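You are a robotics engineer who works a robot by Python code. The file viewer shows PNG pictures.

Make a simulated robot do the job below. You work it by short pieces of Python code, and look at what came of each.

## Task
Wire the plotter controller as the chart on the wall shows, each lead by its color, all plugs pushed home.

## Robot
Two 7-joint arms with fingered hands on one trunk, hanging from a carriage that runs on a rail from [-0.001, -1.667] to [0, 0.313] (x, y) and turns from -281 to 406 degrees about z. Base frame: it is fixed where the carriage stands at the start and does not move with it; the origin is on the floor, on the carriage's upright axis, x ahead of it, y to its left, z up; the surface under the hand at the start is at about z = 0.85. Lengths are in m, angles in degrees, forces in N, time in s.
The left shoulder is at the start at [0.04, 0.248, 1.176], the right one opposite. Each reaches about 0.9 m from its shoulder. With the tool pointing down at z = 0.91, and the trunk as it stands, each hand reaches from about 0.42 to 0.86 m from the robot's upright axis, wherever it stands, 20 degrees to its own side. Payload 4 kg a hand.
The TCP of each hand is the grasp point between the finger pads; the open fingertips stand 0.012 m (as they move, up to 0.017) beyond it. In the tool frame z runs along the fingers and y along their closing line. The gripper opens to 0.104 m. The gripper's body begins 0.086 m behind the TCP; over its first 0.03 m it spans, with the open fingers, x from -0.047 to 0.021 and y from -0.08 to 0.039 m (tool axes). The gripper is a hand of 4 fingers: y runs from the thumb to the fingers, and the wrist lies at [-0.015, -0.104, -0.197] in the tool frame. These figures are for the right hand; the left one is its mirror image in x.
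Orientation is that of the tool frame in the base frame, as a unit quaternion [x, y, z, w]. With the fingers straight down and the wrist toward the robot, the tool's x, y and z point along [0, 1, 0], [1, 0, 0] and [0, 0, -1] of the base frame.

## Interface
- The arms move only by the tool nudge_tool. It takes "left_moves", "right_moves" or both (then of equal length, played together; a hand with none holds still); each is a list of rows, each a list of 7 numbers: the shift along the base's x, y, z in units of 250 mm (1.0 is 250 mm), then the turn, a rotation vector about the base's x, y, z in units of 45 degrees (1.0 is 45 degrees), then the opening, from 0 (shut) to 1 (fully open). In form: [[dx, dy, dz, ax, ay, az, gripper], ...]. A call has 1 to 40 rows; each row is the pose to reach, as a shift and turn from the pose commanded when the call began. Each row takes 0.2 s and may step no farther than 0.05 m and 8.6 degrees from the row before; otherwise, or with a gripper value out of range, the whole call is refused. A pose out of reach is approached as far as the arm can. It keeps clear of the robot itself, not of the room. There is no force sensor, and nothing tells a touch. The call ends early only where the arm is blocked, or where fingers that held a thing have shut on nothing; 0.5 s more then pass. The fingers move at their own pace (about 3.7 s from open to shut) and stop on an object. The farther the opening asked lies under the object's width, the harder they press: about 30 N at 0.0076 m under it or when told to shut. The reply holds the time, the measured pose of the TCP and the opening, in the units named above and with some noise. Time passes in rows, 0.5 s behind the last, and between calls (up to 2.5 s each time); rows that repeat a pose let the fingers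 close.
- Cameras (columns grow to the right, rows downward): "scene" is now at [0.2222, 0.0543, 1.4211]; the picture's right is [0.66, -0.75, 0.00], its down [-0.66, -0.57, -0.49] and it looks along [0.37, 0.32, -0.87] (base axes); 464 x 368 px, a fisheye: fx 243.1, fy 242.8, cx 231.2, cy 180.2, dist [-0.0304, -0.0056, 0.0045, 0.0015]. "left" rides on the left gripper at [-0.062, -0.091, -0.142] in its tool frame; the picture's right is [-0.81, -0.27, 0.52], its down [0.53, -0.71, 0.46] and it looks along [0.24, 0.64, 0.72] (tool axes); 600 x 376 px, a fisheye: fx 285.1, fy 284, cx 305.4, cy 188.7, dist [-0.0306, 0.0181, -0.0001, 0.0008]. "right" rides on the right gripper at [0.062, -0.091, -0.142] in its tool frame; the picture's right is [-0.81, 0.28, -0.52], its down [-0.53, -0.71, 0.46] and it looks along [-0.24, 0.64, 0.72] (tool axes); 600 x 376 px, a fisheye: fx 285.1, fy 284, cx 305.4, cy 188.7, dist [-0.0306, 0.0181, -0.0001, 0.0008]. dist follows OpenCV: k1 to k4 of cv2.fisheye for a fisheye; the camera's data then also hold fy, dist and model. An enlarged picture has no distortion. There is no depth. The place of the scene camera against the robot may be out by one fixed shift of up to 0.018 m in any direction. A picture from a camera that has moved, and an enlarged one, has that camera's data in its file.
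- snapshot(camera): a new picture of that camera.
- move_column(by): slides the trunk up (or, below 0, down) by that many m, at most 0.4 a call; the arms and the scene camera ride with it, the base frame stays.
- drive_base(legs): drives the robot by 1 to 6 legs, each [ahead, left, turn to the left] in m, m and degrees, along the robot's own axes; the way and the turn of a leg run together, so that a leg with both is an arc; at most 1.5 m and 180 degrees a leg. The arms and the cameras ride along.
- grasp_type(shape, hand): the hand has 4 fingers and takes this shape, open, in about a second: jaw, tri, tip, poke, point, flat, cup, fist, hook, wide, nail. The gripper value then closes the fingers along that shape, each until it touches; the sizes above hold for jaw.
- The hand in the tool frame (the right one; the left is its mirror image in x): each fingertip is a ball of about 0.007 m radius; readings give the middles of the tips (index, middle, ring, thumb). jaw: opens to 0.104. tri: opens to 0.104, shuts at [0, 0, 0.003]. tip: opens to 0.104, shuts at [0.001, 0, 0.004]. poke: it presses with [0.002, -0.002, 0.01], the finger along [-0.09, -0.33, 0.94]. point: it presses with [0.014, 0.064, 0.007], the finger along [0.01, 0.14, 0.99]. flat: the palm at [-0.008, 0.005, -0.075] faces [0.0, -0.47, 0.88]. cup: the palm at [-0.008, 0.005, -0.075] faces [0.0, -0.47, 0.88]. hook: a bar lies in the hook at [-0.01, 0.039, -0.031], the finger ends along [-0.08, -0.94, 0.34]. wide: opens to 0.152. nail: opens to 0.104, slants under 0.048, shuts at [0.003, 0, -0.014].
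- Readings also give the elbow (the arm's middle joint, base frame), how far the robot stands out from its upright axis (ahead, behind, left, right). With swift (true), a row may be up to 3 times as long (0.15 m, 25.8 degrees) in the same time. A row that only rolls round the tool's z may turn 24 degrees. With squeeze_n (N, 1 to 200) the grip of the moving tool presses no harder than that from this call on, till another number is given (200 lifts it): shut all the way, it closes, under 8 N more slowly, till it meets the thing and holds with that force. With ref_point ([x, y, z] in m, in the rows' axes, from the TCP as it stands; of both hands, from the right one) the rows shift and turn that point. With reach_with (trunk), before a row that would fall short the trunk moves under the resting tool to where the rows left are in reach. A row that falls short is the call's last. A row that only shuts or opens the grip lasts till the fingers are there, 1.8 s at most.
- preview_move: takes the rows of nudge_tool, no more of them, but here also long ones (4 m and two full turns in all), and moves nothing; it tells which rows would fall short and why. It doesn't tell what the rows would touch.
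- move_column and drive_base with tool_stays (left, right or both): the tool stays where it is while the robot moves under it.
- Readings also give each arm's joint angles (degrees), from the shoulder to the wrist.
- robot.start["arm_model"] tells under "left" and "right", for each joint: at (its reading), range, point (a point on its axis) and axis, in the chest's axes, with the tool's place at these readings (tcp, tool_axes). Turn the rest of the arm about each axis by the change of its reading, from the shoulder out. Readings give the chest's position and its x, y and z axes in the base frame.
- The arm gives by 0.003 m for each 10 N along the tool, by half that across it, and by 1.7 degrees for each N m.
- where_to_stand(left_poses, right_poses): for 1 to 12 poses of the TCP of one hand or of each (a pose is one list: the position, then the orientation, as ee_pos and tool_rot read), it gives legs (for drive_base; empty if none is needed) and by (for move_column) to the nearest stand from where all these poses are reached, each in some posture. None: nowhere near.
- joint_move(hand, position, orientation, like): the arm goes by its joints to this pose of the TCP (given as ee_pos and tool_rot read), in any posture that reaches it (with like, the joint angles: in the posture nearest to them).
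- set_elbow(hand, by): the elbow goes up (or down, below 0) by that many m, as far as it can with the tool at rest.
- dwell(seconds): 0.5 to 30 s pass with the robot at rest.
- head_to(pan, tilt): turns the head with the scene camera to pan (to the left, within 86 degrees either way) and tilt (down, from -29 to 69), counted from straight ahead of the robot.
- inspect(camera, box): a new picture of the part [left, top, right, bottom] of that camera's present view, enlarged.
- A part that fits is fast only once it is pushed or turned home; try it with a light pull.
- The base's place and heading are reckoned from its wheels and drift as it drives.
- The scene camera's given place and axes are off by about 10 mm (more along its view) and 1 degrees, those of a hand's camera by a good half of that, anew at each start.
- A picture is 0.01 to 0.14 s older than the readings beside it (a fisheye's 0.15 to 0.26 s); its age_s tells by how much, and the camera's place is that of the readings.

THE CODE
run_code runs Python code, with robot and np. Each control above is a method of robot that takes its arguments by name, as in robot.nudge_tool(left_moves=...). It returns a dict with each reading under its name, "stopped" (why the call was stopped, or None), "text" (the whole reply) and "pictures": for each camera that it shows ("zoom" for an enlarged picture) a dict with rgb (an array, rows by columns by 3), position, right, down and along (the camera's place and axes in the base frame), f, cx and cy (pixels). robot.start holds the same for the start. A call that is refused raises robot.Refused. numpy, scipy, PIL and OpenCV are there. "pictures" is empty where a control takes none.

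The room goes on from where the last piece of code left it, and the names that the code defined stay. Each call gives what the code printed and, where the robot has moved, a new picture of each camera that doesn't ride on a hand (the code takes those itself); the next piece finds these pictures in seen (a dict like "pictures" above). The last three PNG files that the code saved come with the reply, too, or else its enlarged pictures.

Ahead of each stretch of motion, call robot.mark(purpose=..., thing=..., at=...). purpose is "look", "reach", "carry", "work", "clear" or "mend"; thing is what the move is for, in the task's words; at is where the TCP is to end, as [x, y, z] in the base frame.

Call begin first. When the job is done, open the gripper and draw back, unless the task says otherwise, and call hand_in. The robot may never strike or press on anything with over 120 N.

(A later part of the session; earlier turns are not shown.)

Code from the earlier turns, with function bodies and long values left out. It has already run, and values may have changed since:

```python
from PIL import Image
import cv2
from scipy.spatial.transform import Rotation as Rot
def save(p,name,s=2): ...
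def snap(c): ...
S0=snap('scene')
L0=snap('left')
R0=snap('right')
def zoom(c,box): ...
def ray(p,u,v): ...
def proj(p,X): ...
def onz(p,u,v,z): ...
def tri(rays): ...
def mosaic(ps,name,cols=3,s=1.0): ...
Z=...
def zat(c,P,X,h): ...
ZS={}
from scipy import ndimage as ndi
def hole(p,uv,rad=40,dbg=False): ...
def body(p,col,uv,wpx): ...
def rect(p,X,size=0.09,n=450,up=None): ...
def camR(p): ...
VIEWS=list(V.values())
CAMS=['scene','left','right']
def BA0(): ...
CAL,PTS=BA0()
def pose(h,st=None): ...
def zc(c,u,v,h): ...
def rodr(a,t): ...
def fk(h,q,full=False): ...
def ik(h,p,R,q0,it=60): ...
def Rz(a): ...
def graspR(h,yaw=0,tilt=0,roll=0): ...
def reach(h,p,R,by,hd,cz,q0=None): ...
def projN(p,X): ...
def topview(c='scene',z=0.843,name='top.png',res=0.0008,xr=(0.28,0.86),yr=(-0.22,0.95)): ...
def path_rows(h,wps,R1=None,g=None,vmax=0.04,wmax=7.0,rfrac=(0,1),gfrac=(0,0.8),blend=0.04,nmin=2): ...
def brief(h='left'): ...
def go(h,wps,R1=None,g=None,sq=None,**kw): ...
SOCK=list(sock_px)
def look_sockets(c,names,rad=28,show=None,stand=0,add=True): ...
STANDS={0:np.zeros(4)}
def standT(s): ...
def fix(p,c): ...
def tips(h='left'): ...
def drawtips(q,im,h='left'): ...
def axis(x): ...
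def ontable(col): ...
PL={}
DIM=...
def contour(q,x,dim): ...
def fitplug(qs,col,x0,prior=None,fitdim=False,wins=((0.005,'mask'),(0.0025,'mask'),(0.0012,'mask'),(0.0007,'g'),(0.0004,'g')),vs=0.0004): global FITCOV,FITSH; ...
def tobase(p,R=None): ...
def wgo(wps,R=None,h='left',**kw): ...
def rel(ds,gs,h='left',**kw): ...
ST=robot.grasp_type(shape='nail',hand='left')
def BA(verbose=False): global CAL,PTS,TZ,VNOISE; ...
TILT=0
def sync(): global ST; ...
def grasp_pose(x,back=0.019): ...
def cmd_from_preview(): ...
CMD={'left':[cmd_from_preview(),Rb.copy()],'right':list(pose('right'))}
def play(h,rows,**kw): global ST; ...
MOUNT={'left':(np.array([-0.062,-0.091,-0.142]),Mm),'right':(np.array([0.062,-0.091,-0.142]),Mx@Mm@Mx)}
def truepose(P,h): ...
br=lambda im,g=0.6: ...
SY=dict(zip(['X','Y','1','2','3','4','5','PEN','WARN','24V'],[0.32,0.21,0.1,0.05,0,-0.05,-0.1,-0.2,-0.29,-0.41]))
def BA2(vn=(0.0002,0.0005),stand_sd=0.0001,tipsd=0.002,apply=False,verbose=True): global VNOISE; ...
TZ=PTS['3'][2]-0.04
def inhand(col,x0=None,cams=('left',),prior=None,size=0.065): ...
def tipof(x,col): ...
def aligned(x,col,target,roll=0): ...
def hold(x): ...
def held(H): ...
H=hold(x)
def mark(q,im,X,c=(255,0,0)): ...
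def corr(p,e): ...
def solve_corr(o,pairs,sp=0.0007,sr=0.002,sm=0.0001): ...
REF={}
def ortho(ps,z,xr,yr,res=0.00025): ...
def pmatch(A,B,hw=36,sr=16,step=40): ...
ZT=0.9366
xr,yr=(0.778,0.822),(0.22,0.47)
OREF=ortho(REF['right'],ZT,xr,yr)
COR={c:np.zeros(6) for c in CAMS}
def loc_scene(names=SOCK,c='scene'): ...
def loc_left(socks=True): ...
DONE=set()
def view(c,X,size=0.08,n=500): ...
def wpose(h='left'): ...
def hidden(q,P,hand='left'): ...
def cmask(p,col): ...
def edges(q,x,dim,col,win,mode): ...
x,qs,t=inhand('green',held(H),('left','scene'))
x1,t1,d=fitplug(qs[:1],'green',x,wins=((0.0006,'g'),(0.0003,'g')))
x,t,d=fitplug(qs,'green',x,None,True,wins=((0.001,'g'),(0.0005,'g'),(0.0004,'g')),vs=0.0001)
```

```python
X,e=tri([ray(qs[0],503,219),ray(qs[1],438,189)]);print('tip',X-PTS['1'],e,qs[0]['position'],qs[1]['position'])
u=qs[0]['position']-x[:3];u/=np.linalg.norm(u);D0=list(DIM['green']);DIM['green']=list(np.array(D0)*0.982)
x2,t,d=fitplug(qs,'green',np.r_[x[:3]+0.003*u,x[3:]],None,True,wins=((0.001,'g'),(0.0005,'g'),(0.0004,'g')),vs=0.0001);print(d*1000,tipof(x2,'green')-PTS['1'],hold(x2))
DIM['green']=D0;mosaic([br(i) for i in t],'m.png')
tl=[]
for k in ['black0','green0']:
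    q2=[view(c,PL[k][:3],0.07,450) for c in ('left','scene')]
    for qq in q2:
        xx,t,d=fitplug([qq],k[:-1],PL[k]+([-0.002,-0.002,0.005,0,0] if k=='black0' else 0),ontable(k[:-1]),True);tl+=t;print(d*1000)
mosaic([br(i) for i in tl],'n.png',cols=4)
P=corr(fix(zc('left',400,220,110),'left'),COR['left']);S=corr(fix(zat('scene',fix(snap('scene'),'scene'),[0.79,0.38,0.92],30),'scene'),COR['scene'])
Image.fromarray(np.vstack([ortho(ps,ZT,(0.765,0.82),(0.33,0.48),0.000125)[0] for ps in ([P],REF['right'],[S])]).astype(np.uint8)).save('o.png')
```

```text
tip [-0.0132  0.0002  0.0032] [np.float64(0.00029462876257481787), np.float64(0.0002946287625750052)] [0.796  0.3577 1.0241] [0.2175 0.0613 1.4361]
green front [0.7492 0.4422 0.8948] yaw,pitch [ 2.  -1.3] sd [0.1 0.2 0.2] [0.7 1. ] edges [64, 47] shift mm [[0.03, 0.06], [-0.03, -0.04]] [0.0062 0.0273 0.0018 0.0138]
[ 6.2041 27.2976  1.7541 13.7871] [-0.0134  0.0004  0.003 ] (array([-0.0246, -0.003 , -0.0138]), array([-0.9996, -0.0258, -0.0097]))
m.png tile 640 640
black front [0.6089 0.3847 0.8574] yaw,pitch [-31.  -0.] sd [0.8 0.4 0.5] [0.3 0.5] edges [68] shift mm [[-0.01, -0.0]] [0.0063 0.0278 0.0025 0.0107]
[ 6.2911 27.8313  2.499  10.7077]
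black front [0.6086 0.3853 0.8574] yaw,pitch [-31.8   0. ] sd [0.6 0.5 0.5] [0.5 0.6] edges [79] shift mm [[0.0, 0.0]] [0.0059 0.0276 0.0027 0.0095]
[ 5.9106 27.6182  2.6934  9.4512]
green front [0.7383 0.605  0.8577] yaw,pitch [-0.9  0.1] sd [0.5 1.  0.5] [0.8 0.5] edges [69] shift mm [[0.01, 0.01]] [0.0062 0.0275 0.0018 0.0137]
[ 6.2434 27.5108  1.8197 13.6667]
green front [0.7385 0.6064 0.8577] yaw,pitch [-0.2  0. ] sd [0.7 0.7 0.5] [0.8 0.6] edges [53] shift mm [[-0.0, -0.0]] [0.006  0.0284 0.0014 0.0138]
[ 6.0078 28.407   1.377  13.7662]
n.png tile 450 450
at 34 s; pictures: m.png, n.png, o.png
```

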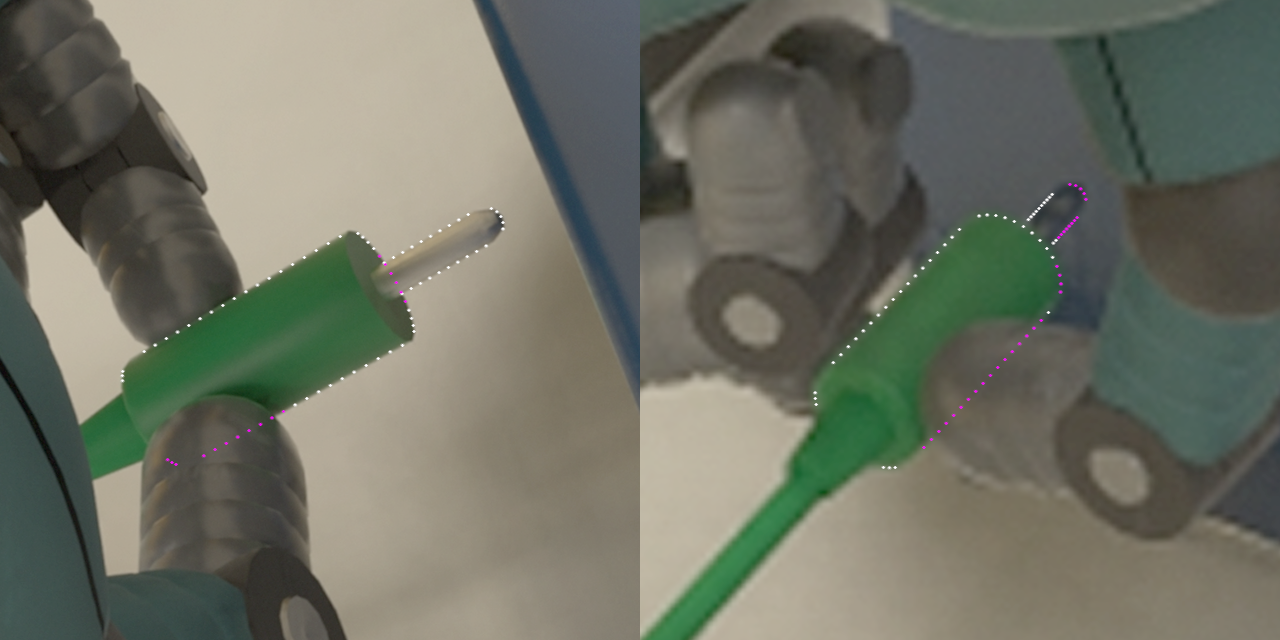

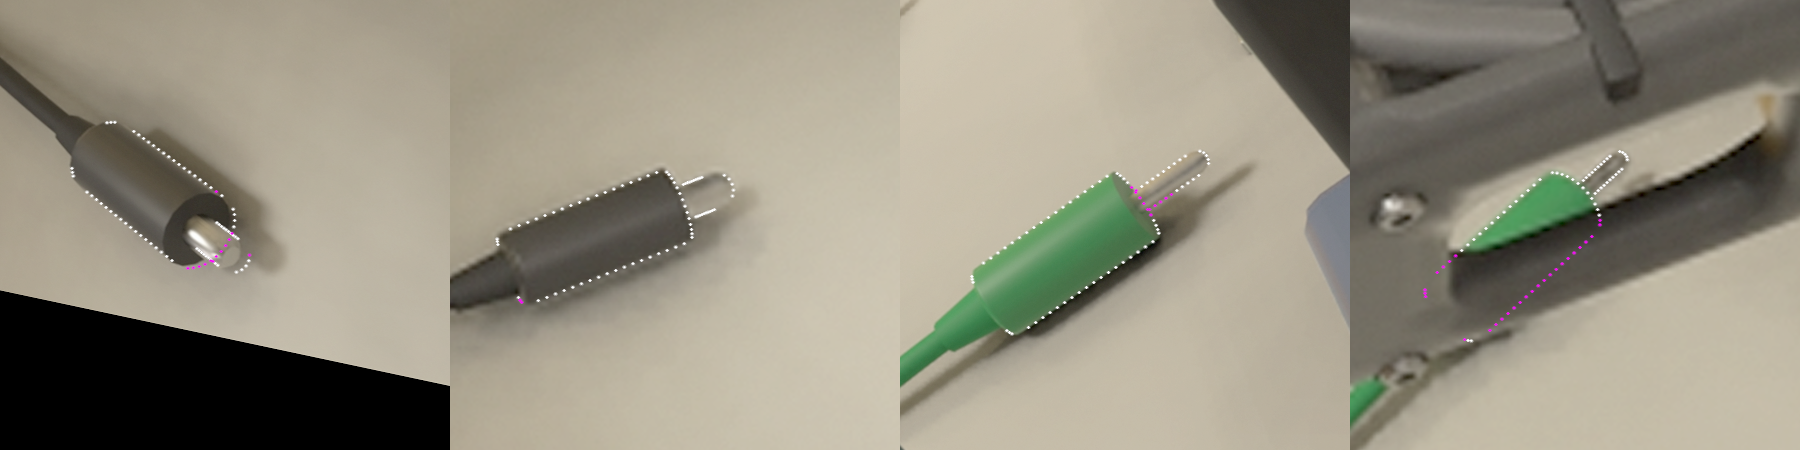

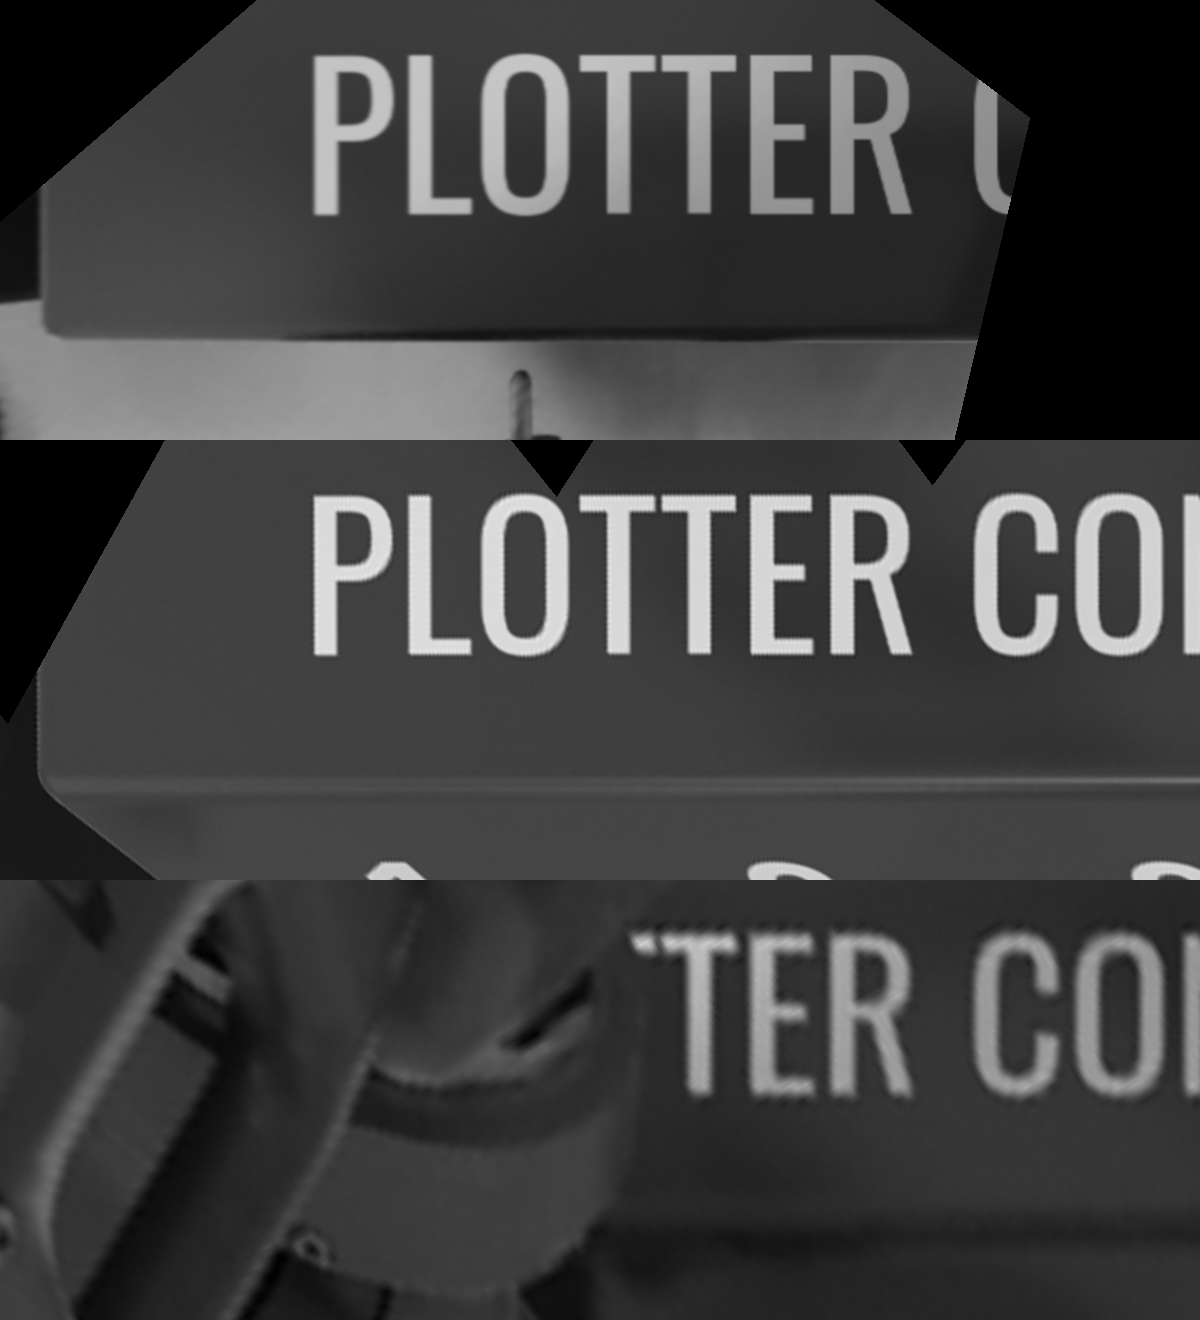

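```python
DIM['green']=[0.00621,0.02735,0.00175,0.0138];DIM['yellow']=list(DIM['green'])
x=x2.copy();x[3:]=np.radians([1.6,-0.8]);H=hold(x)
robot.mark(purpose='work',thing='green lead, plug into controller socket 1',at=[0.752,0.443,0.879])
p,R=aligned(x,'green',PTS['1']-[0.002,0,0]);print(p-wpose()[0])
wgo([p-[0.006,0,0],p],R,vmax=0.005,nmin=3)
```

```text
[ 0.0116  0.0008 -0.0037]
t 34.8 stop None pos [0.7348, 0.4436, 0.878] w 0.0072 tips [-0.0044, 0.0094, -0.0135] [-0.0029, -0.0137, -0.0153] 
  q [-28.4, 72.2, 30.3, 85.1, 42.9, -109.3, 117.4] elb [0.4105, 0.4945, 1.0915] chest [-0.0004, 0.111, 1.1744]
at 35 s; pictures: scene
```

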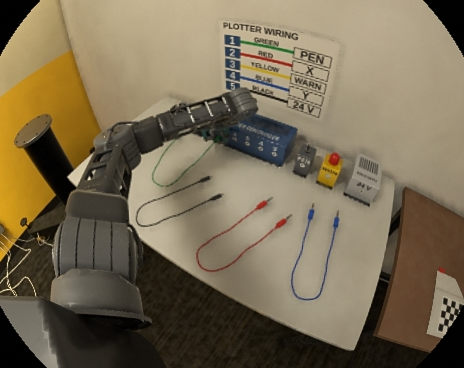

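```python
def measure(col,k,cams=('left','scene'),show=True,free=False):
    global H,XP,QS
    sync();loc_scene([s for s in SOCK if s not in DONE and s!=k]);loc_left();x0=held(H)
    size=0.056+DIM[col][3];QS=qs=[view(c,x0[:3]+(DIM[col][3]-0.024)/2*axis(x0),size,640) for c in cams]
    pr=lambda s,a:(lambda x:np.r_[(x[:3]-x0[:3])/s,(x[3:]-x0[3:])/a])
    x,t,d=fitplug(qs,col,x0,pr(0.002,0.03),wins=((0.003,'mask'),(0.0012,'mask'),(0.0007,'g'),(0.0004,'g')),vs=0.00012)
    h=hold(x);print('in hand',h,'change mm',(h[0]-H[0])*1000,'\nTIP-SOCKET mm',(tipof(x,col)-PTS[k])*1000,'pred',(tipof(x0,col)-PTS[k])*1000,'FRONT-SOCKET',(x[:3]-PTS[k])*1000)
    XP=x
    if show: mosaic([mark(q,br(i),PTS[k]) for q,i in zip(qs,t)],'m.png')
    return x
x=measure('green','1')
```

```text
loc scene [ 0.0692 -0.0392 -0.0249  0.0066 -0.2307 -0.0627] {'Y': 2.62, '2': 0.08, '3': 0.01, '4': 0.01, '5': 0.02, 'PEN': 0.04, 'WARN': 0.03, '24V': 0.01}
loc left [ 0.2426 -1.6724  1.2504 -0.8138 -0.104   5.7804] 42 0 res 0.05403493973696673
green front [0.7601 0.4422 0.8926] yaw,pitch [ 0.7 -0.1] sd [0.1 0.2 0.2] [0.6 0.8] edges [47, 38] shift mm [[-0.11, -0.15], [0.15, 0.11]] 
in hand (array([-0.0245, -0.0031, -0.0135]), array([-0.9995, -0.0282, -0.0154])) change mm [ 0.0533 -0.1431  0.29  ] 
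TIP-SOCKET mm [-2.469   0.1191  1.1596] pred [-2.4158  0.2023  1.4926] FRONT-SOCKET [-16.2678  -0.0601   1.1946]
m.png tile 640 640
at 35 s; pictures: m.png
```

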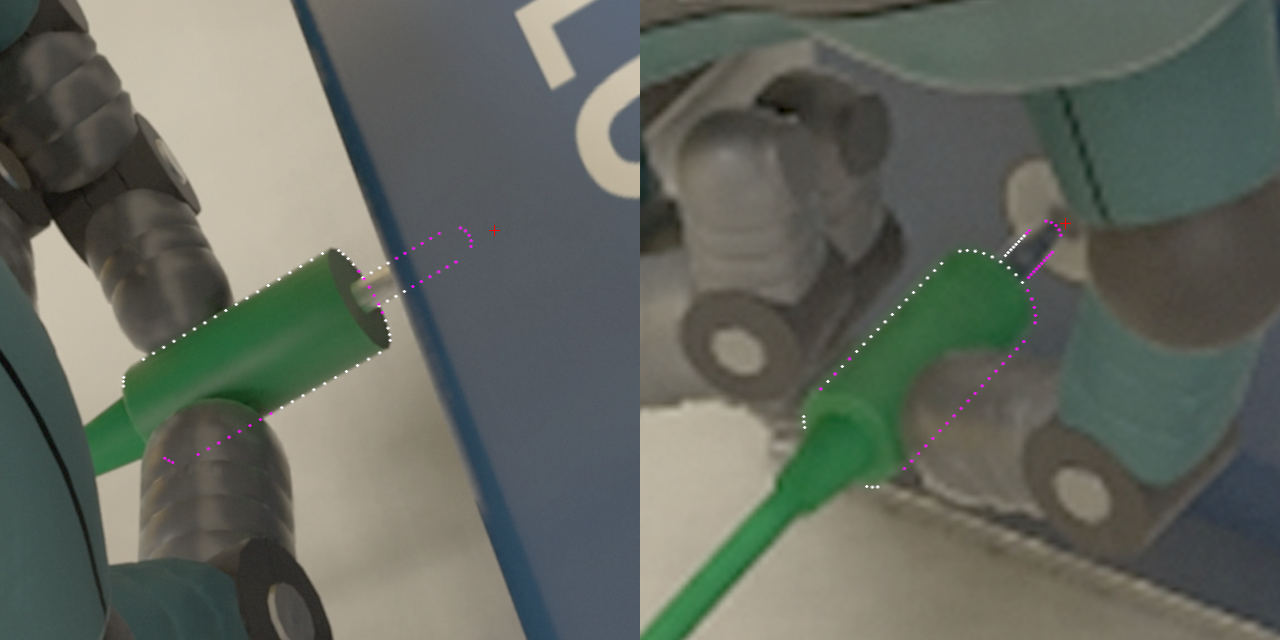

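```python
H=hold(x)
rel([[0.001,-0.0001,-0.0012],[0.003,-0.0001,-0.0012],[0.006,-0.0001,-0.0012],[0.009,0,-0.0012]],0.0)
```

```text
t 35.9 stop None pos [0.742, 0.4446, 0.8768] w 0.0072 tips [-0.0044, 0.0094, -0.0135] [-0.0018, -0.0136, -0.0146] 
  q [-26.3, 74.0, 27.0, 82.9, 44.4, -108.0, 117.6] elb [0.4165, 0.49, 1.0937] chest [-0.0009, 0.111, 1.1744]
at 36 s; pictures: scene
```

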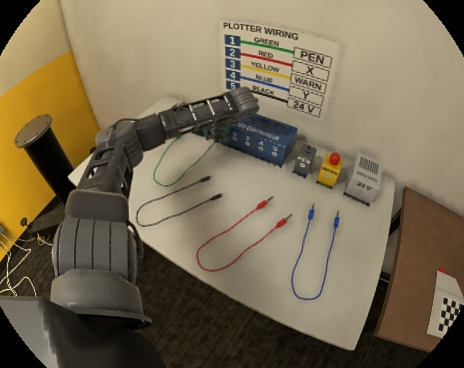

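```python
x=measure('green','1');print(CMD['left'][0])
```

```text
loc scene [ 0.0053  0.1155  0.0105  0.0264 -0.0717 -0.0488] {'2': 0.03, '3': 0.05, '4': 0.02, '5': 0.02, 'PEN': 0.02, 'WARN': 0.02, '24V': 0.02}
loc left [-1.8401 -0.7767  0.5979 -1.6941  1.7757 -0.0372] 34 0 res 0.03901888820615471
green front [0.7663 0.4422 0.8909] yaw,pitch [1.7 0.6] sd [0.2 0.2 0.3] [0.7 1. ] edges [24, 45] shift mm [[-0.06, -0.06], [0.08, 0.03]] 
in hand (array([-0.0241, -0.0027, -0.0141]), array([-0.9995, -0.0082, -0.031 ])) change mm [ 0.4086  0.3607 -0.5924] 
TIP-SOCKET mm [ 3.7216  0.3418 -0.4103] pred [ 4.1367 -0.285  -1.2232] FRONT-SOCKET [-10.0719  -0.0575  -0.549 ]
m.png tile 640 640
[0.7434 0.4428 0.8778]
at 36 s; pictures: m.png
```

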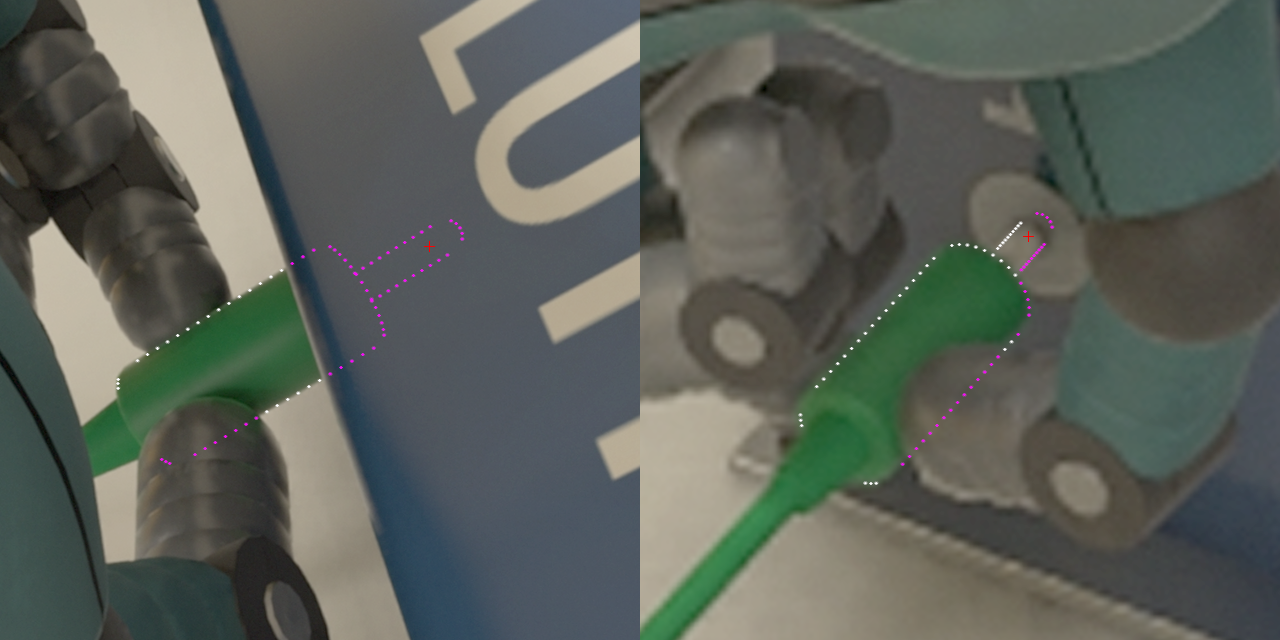

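```python
H=hold(x)
rel([[0.0005,0,0.0002],[0.002,0,0.0004],[0.005,0,0.0004],[0.008,0,0.0004],[0.011,0,0.0004]],0.0,squeeze_n=14)
```

```text
t 37.4 stop None pos [0.7491, 0.4436, 0.8758] w 0.0054 tips [-0.0042, 0.0098, -0.0133] [-0.0012, -0.014, -0.015] 
  q [-23.7, 76.2, 23.0, 80.2, 46.3, -106.3, 117.7] elb [0.4248, 0.4867, 1.1028] chest [-0.0024, 0.1111, 1.1743]
at 37 s; pictures: scene
```

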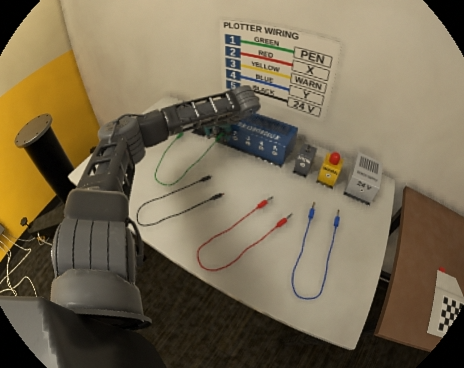

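```python
x=measure('green','1');print(CMD['left'][0])
```

```text
loc scene [ 0.0829  0.1683 -0.0616  0.0777 -0.0871  0.1024] {'2': 0.02, '3': 0.02, '4': 0.01, '5': 0.01, 'PEN': 0.03, 'WARN': 0.0, '24V': 0.02}
loc left [-0.3345 -0.5645  0.2423 -0.9976  0.5313  0.5523] 28 0 res 0.026708883566424736
green front [0.7725 0.443  0.8903] yaw,pitch [ 2.1 -0.7] sd [0.2 0.2 0.3] [0.7 1. ] edges [12, 40] shift mm [[-0.03, -0.04], [0.03, 0.04]] 
in hand (array([-0.0222, -0.003 , -0.0143]), array([-0.9999, -0.0012, -0.01  ])) change mm [ 1.8716 -0.2873 -0.2424] 
TIP-SOCKET mm [ 9.8803  1.2284 -1.233 ] pred [11.7373  1.4918 -1.2274] FRONT-SOCKET [-3.9093  0.7154 -1.0758]
m.png tile 640 640
[0.7544 0.4428 0.8782]
at 37 s; pictures: m.png
```

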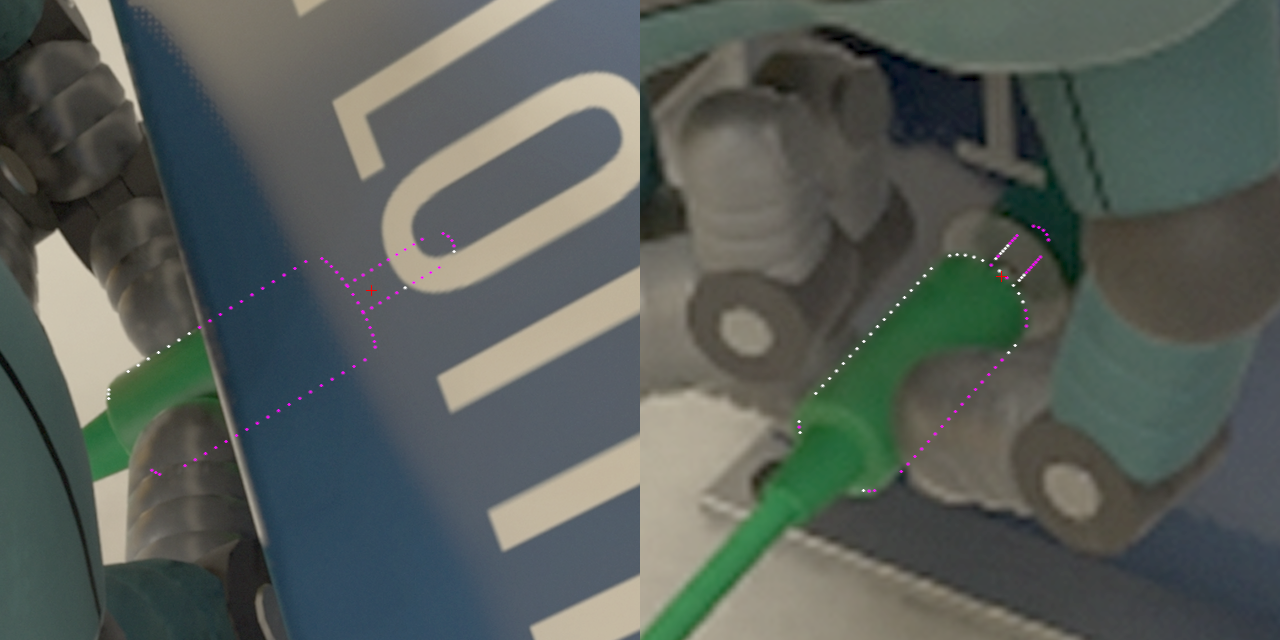

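```python
a=view('left',x[:3]+[-0.005,-0.01,0.04],0.12,760);b=view('scene',x[:3]+[-0.005,-0.005,0.02],0.12,760);mosaic([br(a['rgb']),br(b['rgb'])],'m.png');save(snap('left'),'l.png',1.5)
print(Rot.from_matrix(wpose()[1]@graspR('left').T).as_rotvec(degrees=True),wpose()[0])
def seated(col,k,cams=('scene',),x0=None,size=0.06):
    S=PTS[k];x0=np.r_[S-[0.001,0,0],0,0] if x0 is None else x0;qs=[view(c,S-[0.012,0,0],size,600) for c in cams];D0=list(DIM[col]);DIM[col]=D0[:3]+[D0[2]*1.7]
    x,t,d=fitplug(qs,col,x0,lambda x:np.r_[(x[1:3]-S[1:3])/0.0002,x[3:]/0.02],wins=((0.004,'mask'),(0.0015,'mask'),(0.0007,'g'),(0.0004,'g')),vs=0.00012);DIM[col]=D0
    print('SEAT',k,(x[:3]-S)*1000);return [br(i) for i in t],qs
_=seated('green','1',x0=x)
```

```text
m.png tile 760 760
[-0.217   1.2248  2.2012] [0.7498 0.4451 0.8765]
green front [0.772  0.4422 0.8914] yaw,pitch [1.  0.7] sd [0.3 0.1 0.2] [0.6 0.9] edges [39] shift mm [[0.02, 0.02]] 
SEAT 1 [-4.4    -0.0596 -0.0481]
at 37 s; pictures: m.png, l.png
```

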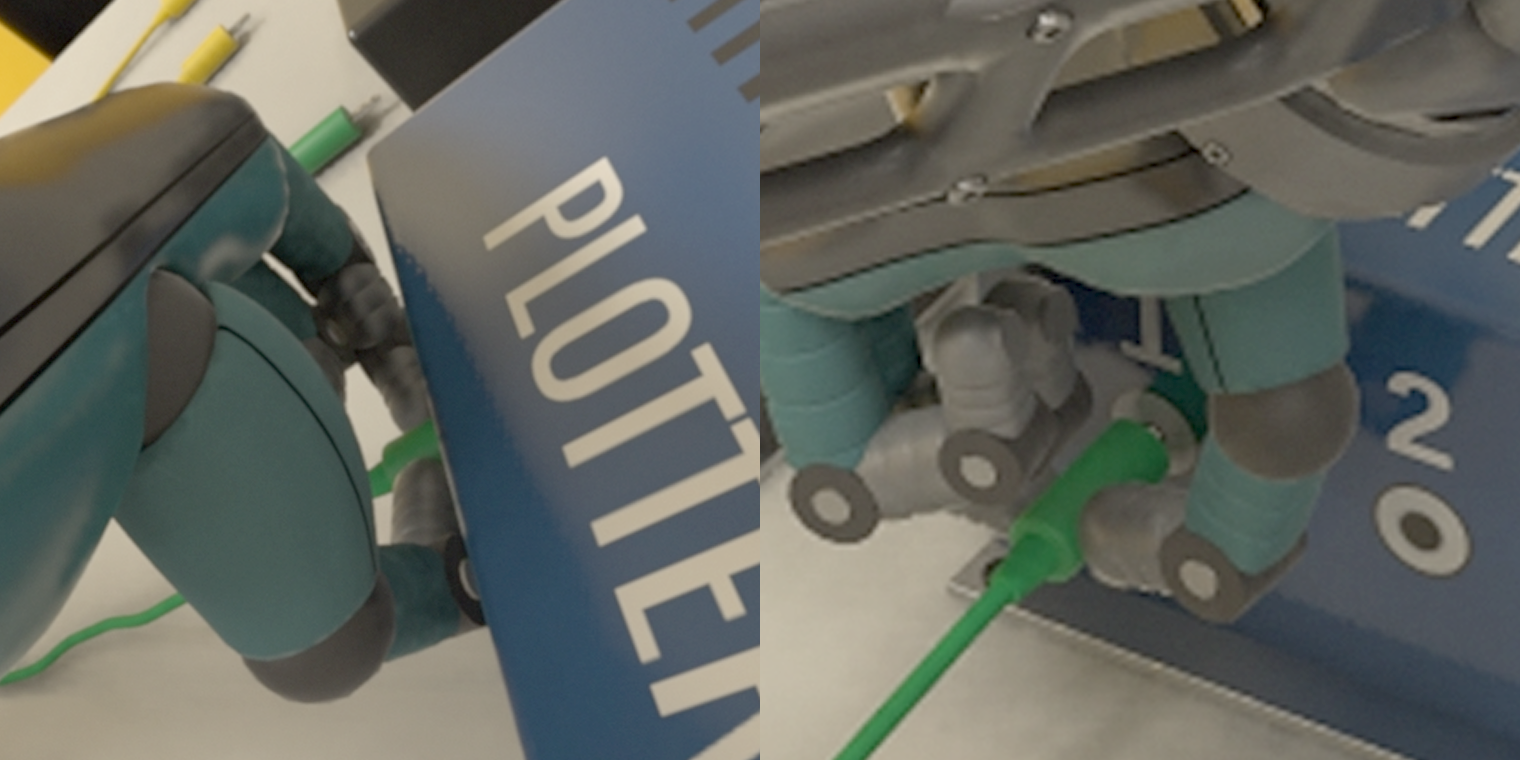

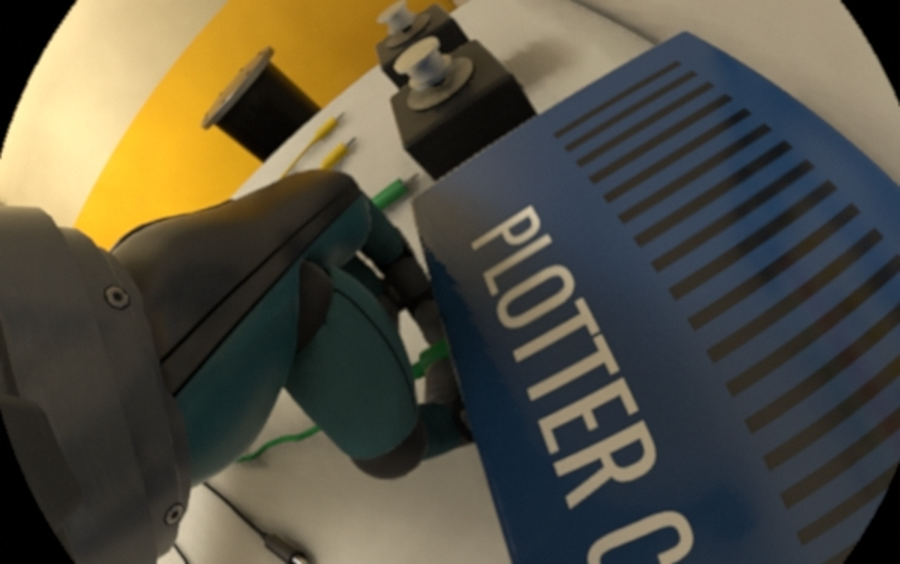

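```python
H=hold(x)
rel([[0.001,-0.0003,0.0005],[0.003,-0.0005,0.0008],[0.005,-0.0005,0.0008],[0.007,-0.0005,0.0008]],0.0,squeeze_n=20)
```

```text
t 38.6 stop None pos [0.7547, 0.4448, 0.8766] w 0.005 tips [-0.004, 0.0086, -0.0134] [-0.0001, -0.0119, -0.0163] 
  q [-21.2, 78.0, 19.0, 78.4, 48.2, -105.0, 118.2] elb [0.429, 0.4831, 1.1096] chest [-0.0034, 0.1105, 1.1742]
at 39 s; pictures: scene
```

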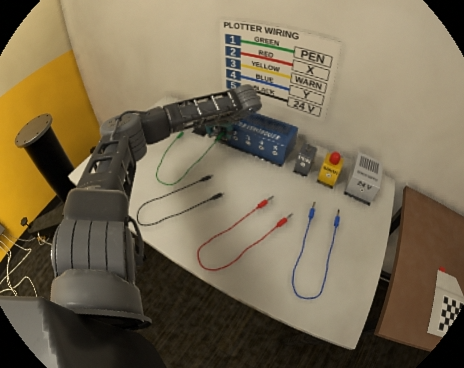

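```python
x=measure('green','1');print(CMD['left'][0],wpose()[0]);t,_=seated('green','1',x0=x)
```

```text
loc scene [ 0.1373  0.2453 -0.081   0.1298 -0.2396  0.1154] {'2': 0.06, '3': 0.02, '4': 0.03, '5': 0.01, 'PEN': 0.01, 'WARN': 0.04, '24V': 0.02}
loc left [-1.2092 -1.3582 -1.2514 -1.3521  0.639   0.8916] 28 0 res 0.031202137276471493
green front [0.777  0.4427 0.8908] yaw,pitch [ 2.2 -0.9] sd [0.1 0.2 0.2] [0.7 0.9] edges [10, 38] shift mm [[-0.04, -0.09], [0.05, 0.08]] 
in hand (array([-0.0218, -0.0025, -0.0146]), array([-1.    , -0.0012, -0.0073])) change mm [ 0.4776  0.5666 -0.3361] 
TIP-SOCKET mm [14.4277  0.9786 -0.7925] pred [14.9202  0.4303 -1.0999] FRONT-SOCKET [ 0.6398  0.4438 -0.5706]
m.png tile 640 640
[0.7614 0.4423 0.879 ] [0.7548 0.4442 0.8767]
green front [0.7766 0.4422 0.8913] yaw,pitch [ 0.2 -0. ] sd [0.3 0.2 0.2] [0.7 0.9] edges [30] shift mm [[0.03, 0.03]] 
SEAT 1 [ 0.1937 -0.0995 -0.0747]
at 39 s; pictures: m.png
```

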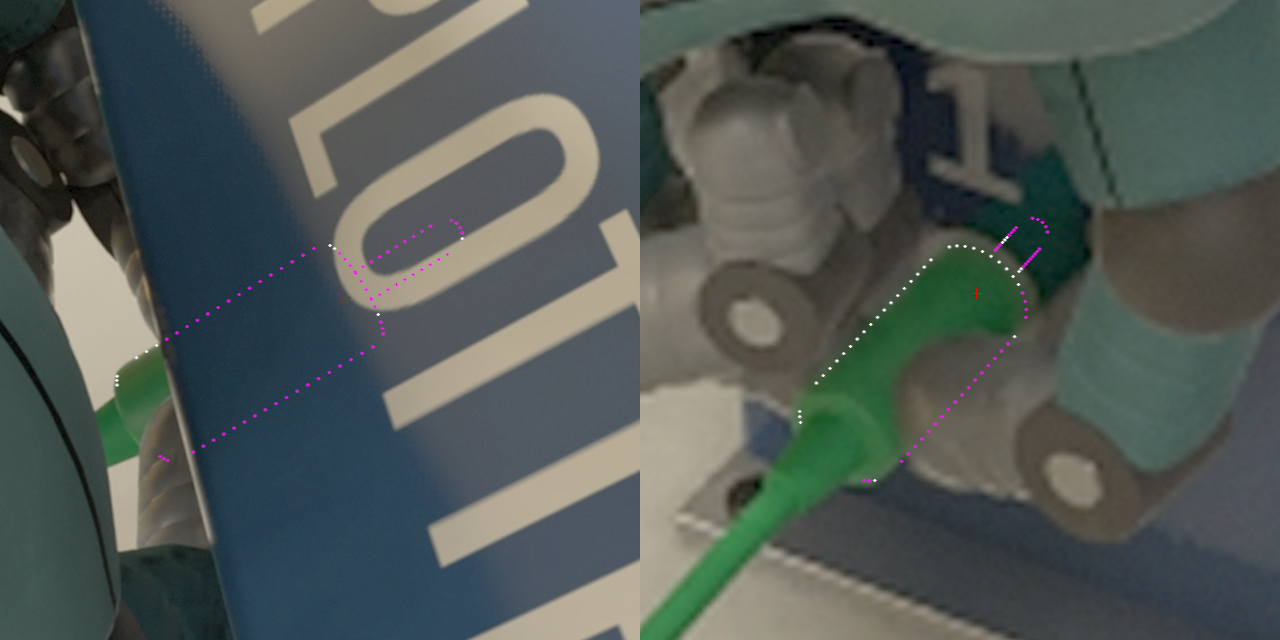

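```python
H=hold(x)
rel([[0.0025,0,0],[0.0025,0,0],[-0.003,0.0003,-0.0005],[-0.0075,0.0005,-0.001]],0.0)
```

```text
t 39.7 stop None pos [0.754, 0.4439, 0.8764] w 0.0056 tips [-0.004, 0.0086, -0.0134] [-0.0001, -0.0119, -0.0163] 
  q [-22.8, 76.6, 21.7, 79.6, 46.7, -105.7, 118.0] elb [0.4267, 0.4851, 1.1057] chest [-0.0005, 0.1117, 1.1749]
at 40 s; pictures: scene
```

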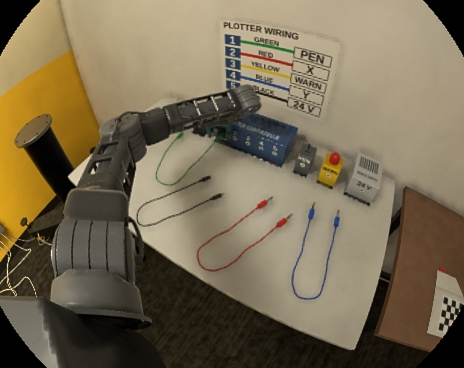

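```python
x=measure('green','1');print(CMD['left'][0],wpose()[0]);t,_=seated('green','1',x0=x)
def onfit(k,cams=('left','scene'),x0=None,size=None,**kw):
    col=k[:-1];x0=np.array(PL[k] if x0 is None else x0);x0[2]=TZ+DIM[col][0]
    qs=[view(c,x0[:3]+(DIM[col][3]-0.028)/2*axis(x0),size or 0.065+DIM[col][3],480) for c in cams]
    x,t,d=fitplug(qs,col,x0,ontable(col),**kw);PL[k]=x;return t
mosaic(t+onfit('green0',('left',)),'n.png')
```

```text
loc scene [-0.4392  0.1169  0.0913  0.2796  1.5272  0.4973] {'2': 0.03, '3': 0.02, '4': 0.02, '5': 0.02, 'PEN': 0.02, 'WARN': 0.02, '24V': 0.02}
loc left [ 1.7929 -0.2665  0.0364  0.0347 -0.9899  2.4994] 26 0 res 0.03815525534471779
green front [0.7769 0.4428 0.8911] yaw,pitch [ 1.6 -0.9] sd [0.1 0.2 0.2] [0.7 0.9] edges [15, 43] shift mm [[-0.09, -0.15], [0.12, 0.12]] 
in hand (array([-0.0205, -0.0025, -0.0142]), array([-0.9999, -0.0103,  0.0009])) change mm [ 1.2379 -0.0331  0.4361] 
TIP-SOCKET mm [14.3774  0.9222 -0.4889] pred [15.6161  1.1311  0.042 ] FRONT-SOCKET [ 0.5846  0.5289 -0.283 ]
m.png tile 640 640
[0.7539 0.4428 0.878 ] [0.7561 0.4444 0.8772]
green front [0.7768 0.4422 0.8914] yaw,pitch [-0.4  0.1] sd [0.3 0.2 0.2] [0.7 0.8] edges [34] shift mm [[0.02, 0.02]] 
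SEAT 1 [ 0.4496 -0.0652 -0.0453]
green front [0.7389 0.6048 0.8582] yaw,pitch [0.9 0.3] sd [0.5 0.8 0.4] [0.7 0.5] edges [57] shift mm [[-0.21, -0.22]] 
n.png tile 600 600
at 40 s; pictures: m.png, n.png
```

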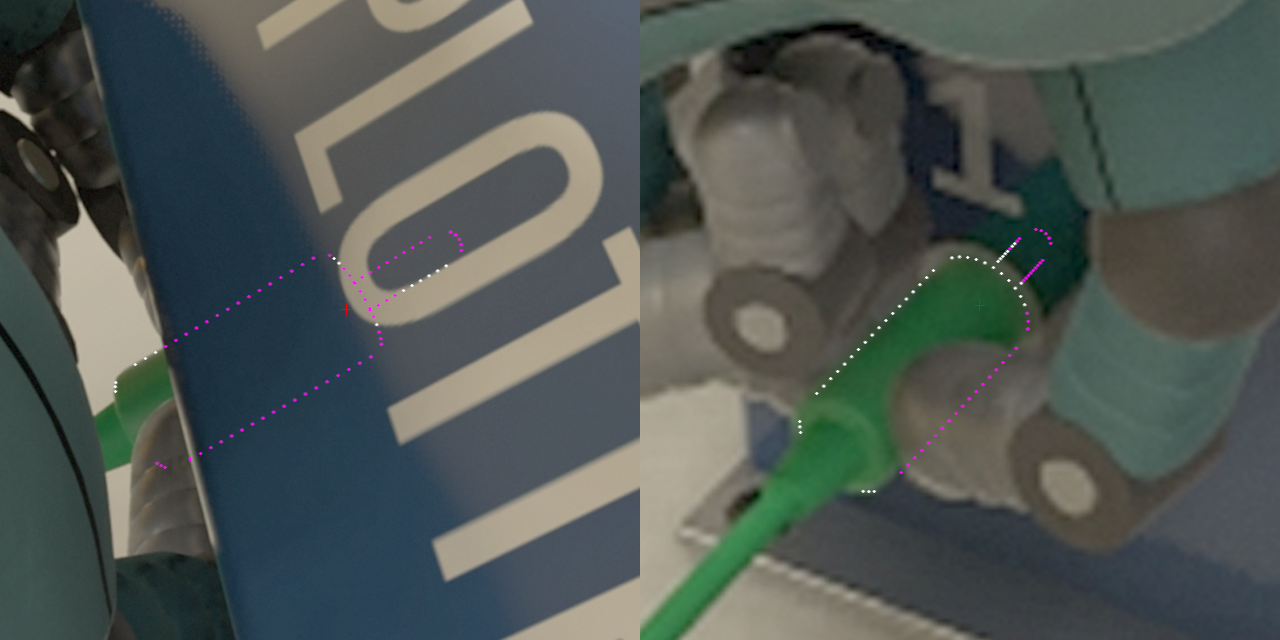

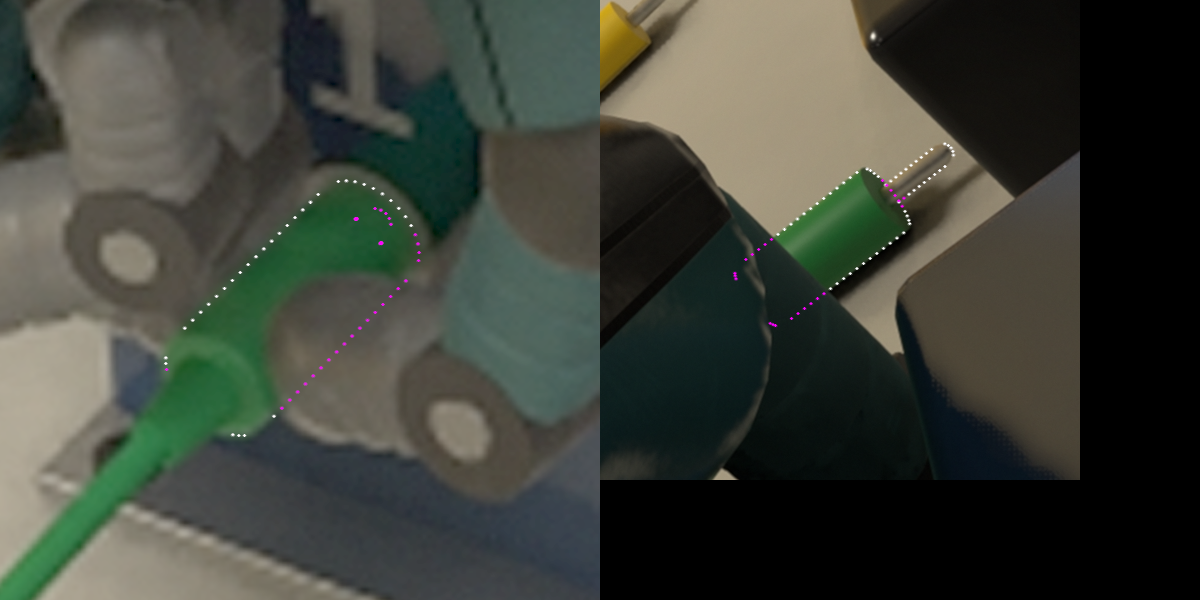

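```python
DONE.add('1')
PINCH=np.array([-0.0025,-0.001,-0.014])
def grasp_pose(x,back=0.019):
    R=graspR('left',np.degrees(x[3]),TILT);c=x[:3]-back*axis(x);c[2]=TZ+0.0072;return c-R@PINCH,R
def wrows(wps,R=None,h='left',**kw):
    """rows for world targets, counted from the located pose of the hand"""
    pw,Rw=wpose(h);p0,R0_=pose(h)
    return path_rows(h,[np.array(w)-pw+p0 for w in wps],None if R is None else R@Rw.T@R0_,**kw)
def wgo(wps,R=None,h='left',sq=None,**kw):
    play(h,wrows(wps,R,h,**kw),**({} if sq is None else {'squeeze_n':sq}))
rel([[-0.002,0,0],[-0.002,0,0]],0.0)
robot.mark(purpose='clear',thing='green plug in socket 1',at=[0.735,0.445,0.92])
rel([[0,0,0]],0.22)
p,R=grasp_pose(PL['green0']);sync();p0=wpose()[0]
robot.mark(purpose='reach',thing='green lead, second plug',at=p.round(3).tolist())
wgo([p0+[-0.008,0,0.04],p+[-0.005,-0.03,0.06],p+[0,0,0.02]],R,g=0.25,vmax=0.03,blend=0.025)
```

```text
t 40.2 stop None pos [0.7524, 0.4429, 0.8781] w 0.0055 tips [-0.0041, 0.0086, -0.0122] [-0.001, -0.0117, -0.0166] 
  q [-23.5, 76.2, 22.8, 80.2, 46.3, -106.2, 117.7] elb [0.4248, 0.4883, 1.1049] chest [0.002, 0.1113, 1.1754]
t 41.4 stop None pos [0.7519, 0.4429, 0.878] w 0.0241 tips [-0.0016, 0.0189, -0.0139] [-0.0028, -0.0197, -0.0143] 
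  q [-23.5, 76.1, 22.9, 80.3, 46.2, -106.3, 117.7] elb [0.4248, 0.4883, 1.1049] chest [0.0015, 0.1112, 1.1754]
t 43.9 stop None pos [0.7141, 0.6033, 0.8651] w 0.0261 tips [-0.0026, 0.0198, -0.0137] [-0.001, -0.0211, -0.0144] 
  q [-40.5, 59.0, 54.1, 78.1, 28.7, -98.6, 95.6] elb [0.3482, 0.526, 1.0533] chest [-0.0005, 0.1111, 1.1748]
at 44 s; pictures: scene
```

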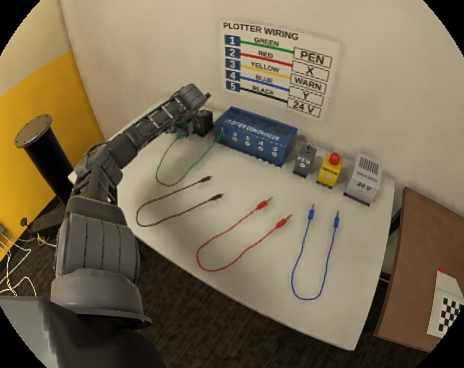

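```python
def free(): return [s for s in SOCK if s not in DONE]
sync();loc_scene(free());COR['left']=np.array([0,-0.0006,0.0007,-0.001,0,0.002])
t,_=seated('green','1');t2=onfit('green0');mosaic(t+[br(i) for i in t2],'m.png');print(wpose()[0],grasp_pose(PL['green0'])[0])
def front(ps,x,yr=(-0.15,0.72),zr=(0.92,1.0),res=0.0005):
    zs=np.arange(zr[1],zr[0],-res);ys=np.arange(yr[1],yr[0],-res);ZZ,YY=np.meshgrid(zs,ys,indexing='ij');G=np.stack([np.full(ZZ.shape,x),YY,ZZ],-1);out=np.zeros(G.shape,np.uint8);bf=np.zeros(ZZ.shape)
    for q in ps:
        uv=projN(q,G).astype(np.float32);n=q['rgb'].shape[0];sc=np.minimum(uv,n-1-uv).min(-1)*q['f'];im=cv2.remap(np.asarray(q['rgb']).astype(np.uint8),uv[...,0],uv[...,1],cv2.INTER_LINEAR);m=sc>bf;out[m]=im[m];bf[m]=sc[m]
    for z in (0.94,0.96,0.98): r=int((zr[1]-z)/res);out[r,::4]=255;cv2.putText(out,str(z),(0,r),0,0.4,(255,0,255))
    return out
Image.fromarray(np.vstack([front(REF[c],0.802) for c in ('scene','right')])).save('n.png')
```

```text
loc scene [-0.0075  0.2093 -0.0277  0.2588  0.1592  0.0777] {'Y': 0.01, '2': 0.05, '3': 0.03, '4': 0.03, '5': 0.01, 'PEN': 0.02, 'WARN': 0.01, '24V': 0.01}
green front [0.7768 0.4423 0.8915] yaw,pitch [-0.5  0.1] sd [0.3 0.1 0.2] [0.6 0.8] edges [55] shift mm [[-0.03, -0.02]] 
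SEAT 1 [0.4014 0.089  0.0467]
green front [0.739  0.6077 0.8568] yaw,pitch [1.6 0.1] sd [0.3 0.3 0.3] [0.3 0.5] edges [71, 31] shift mm [[0.0, 0.07], [0.27, 0.0]] 
m.png tile 600 600
[0.7156 0.6048 0.8656] [0.7175 0.6081 0.8446]
at 44 s; pictures: m.png, n.png
```

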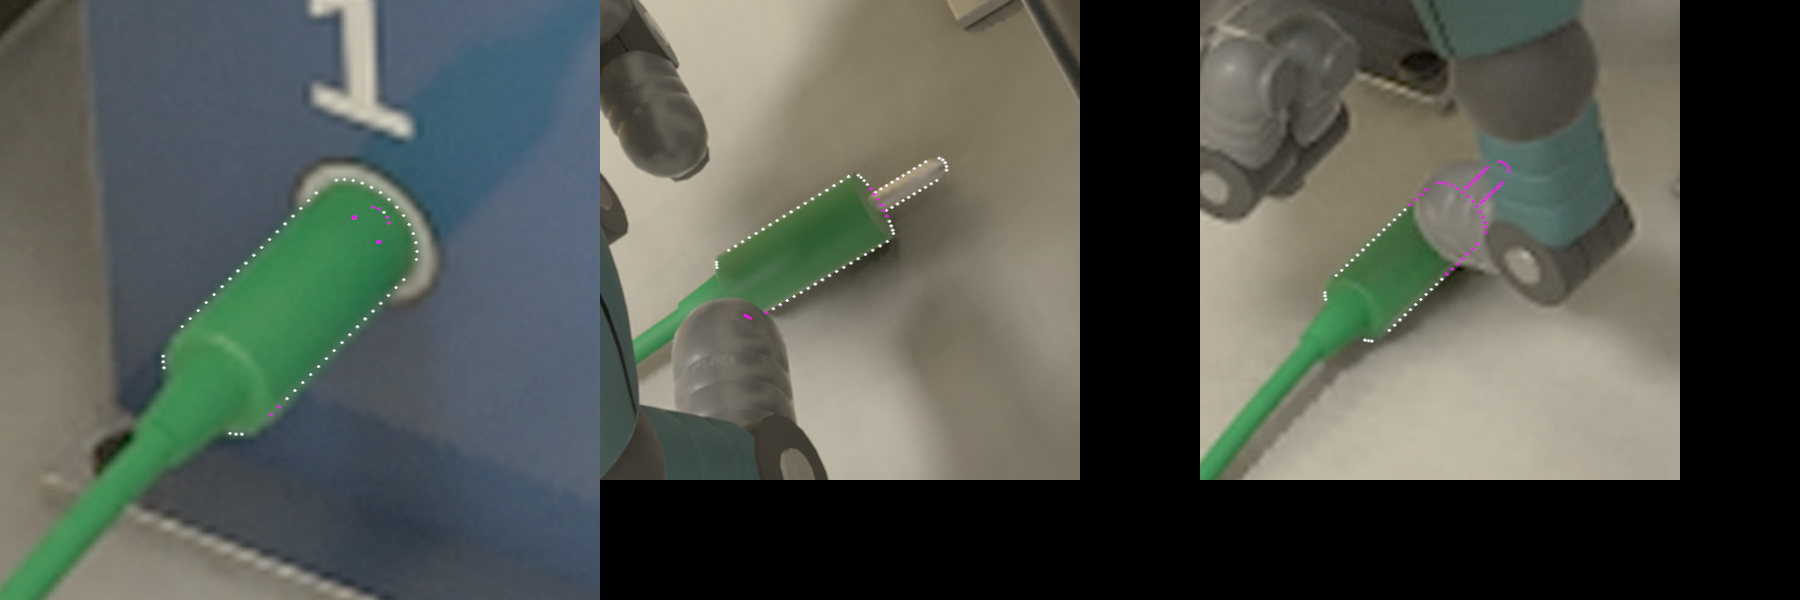

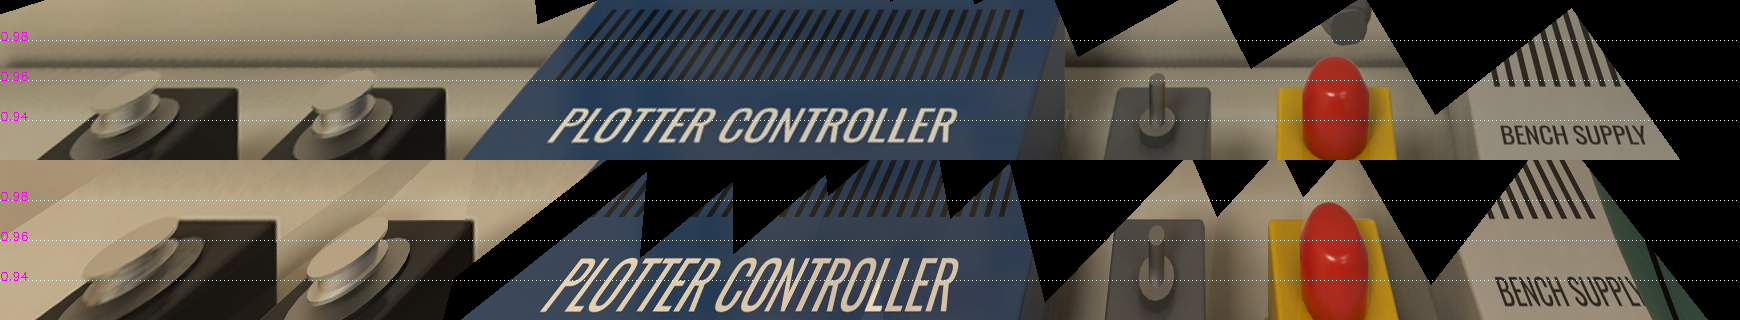

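```python
def pinch(k,back=0.019,sq=5):
    p,R=grasp_pose(PL[k],back);dz=wpose()[0][2]-p[2]
    rows=wrows([p+[0,0,min(0.014,dz*0.7)],p],R,vmax=0.008,nmin=4,blend=0.005,rfrac=(0,0.5));rows+=[rows[-1][:6]+[0.0]]
    play('left',rows,squeeze_n=sq)
pinch('green0')
```

```text
t 46.4 stop None pos [0.7172, 0.6074, 0.8432] w 0.0074 tips [-0.0039, 0.0088, -0.0138] [-0.0037, -0.0134, -0.0149] 
  q [-38.8, 59.0, 50.7, 75.5, 28.4, -96.0, 96.8] elb [0.3502, 0.5229, 1.0485] chest [-0.0004, 0.1112, 1.1748]
at 46 s; pictures: scene
```

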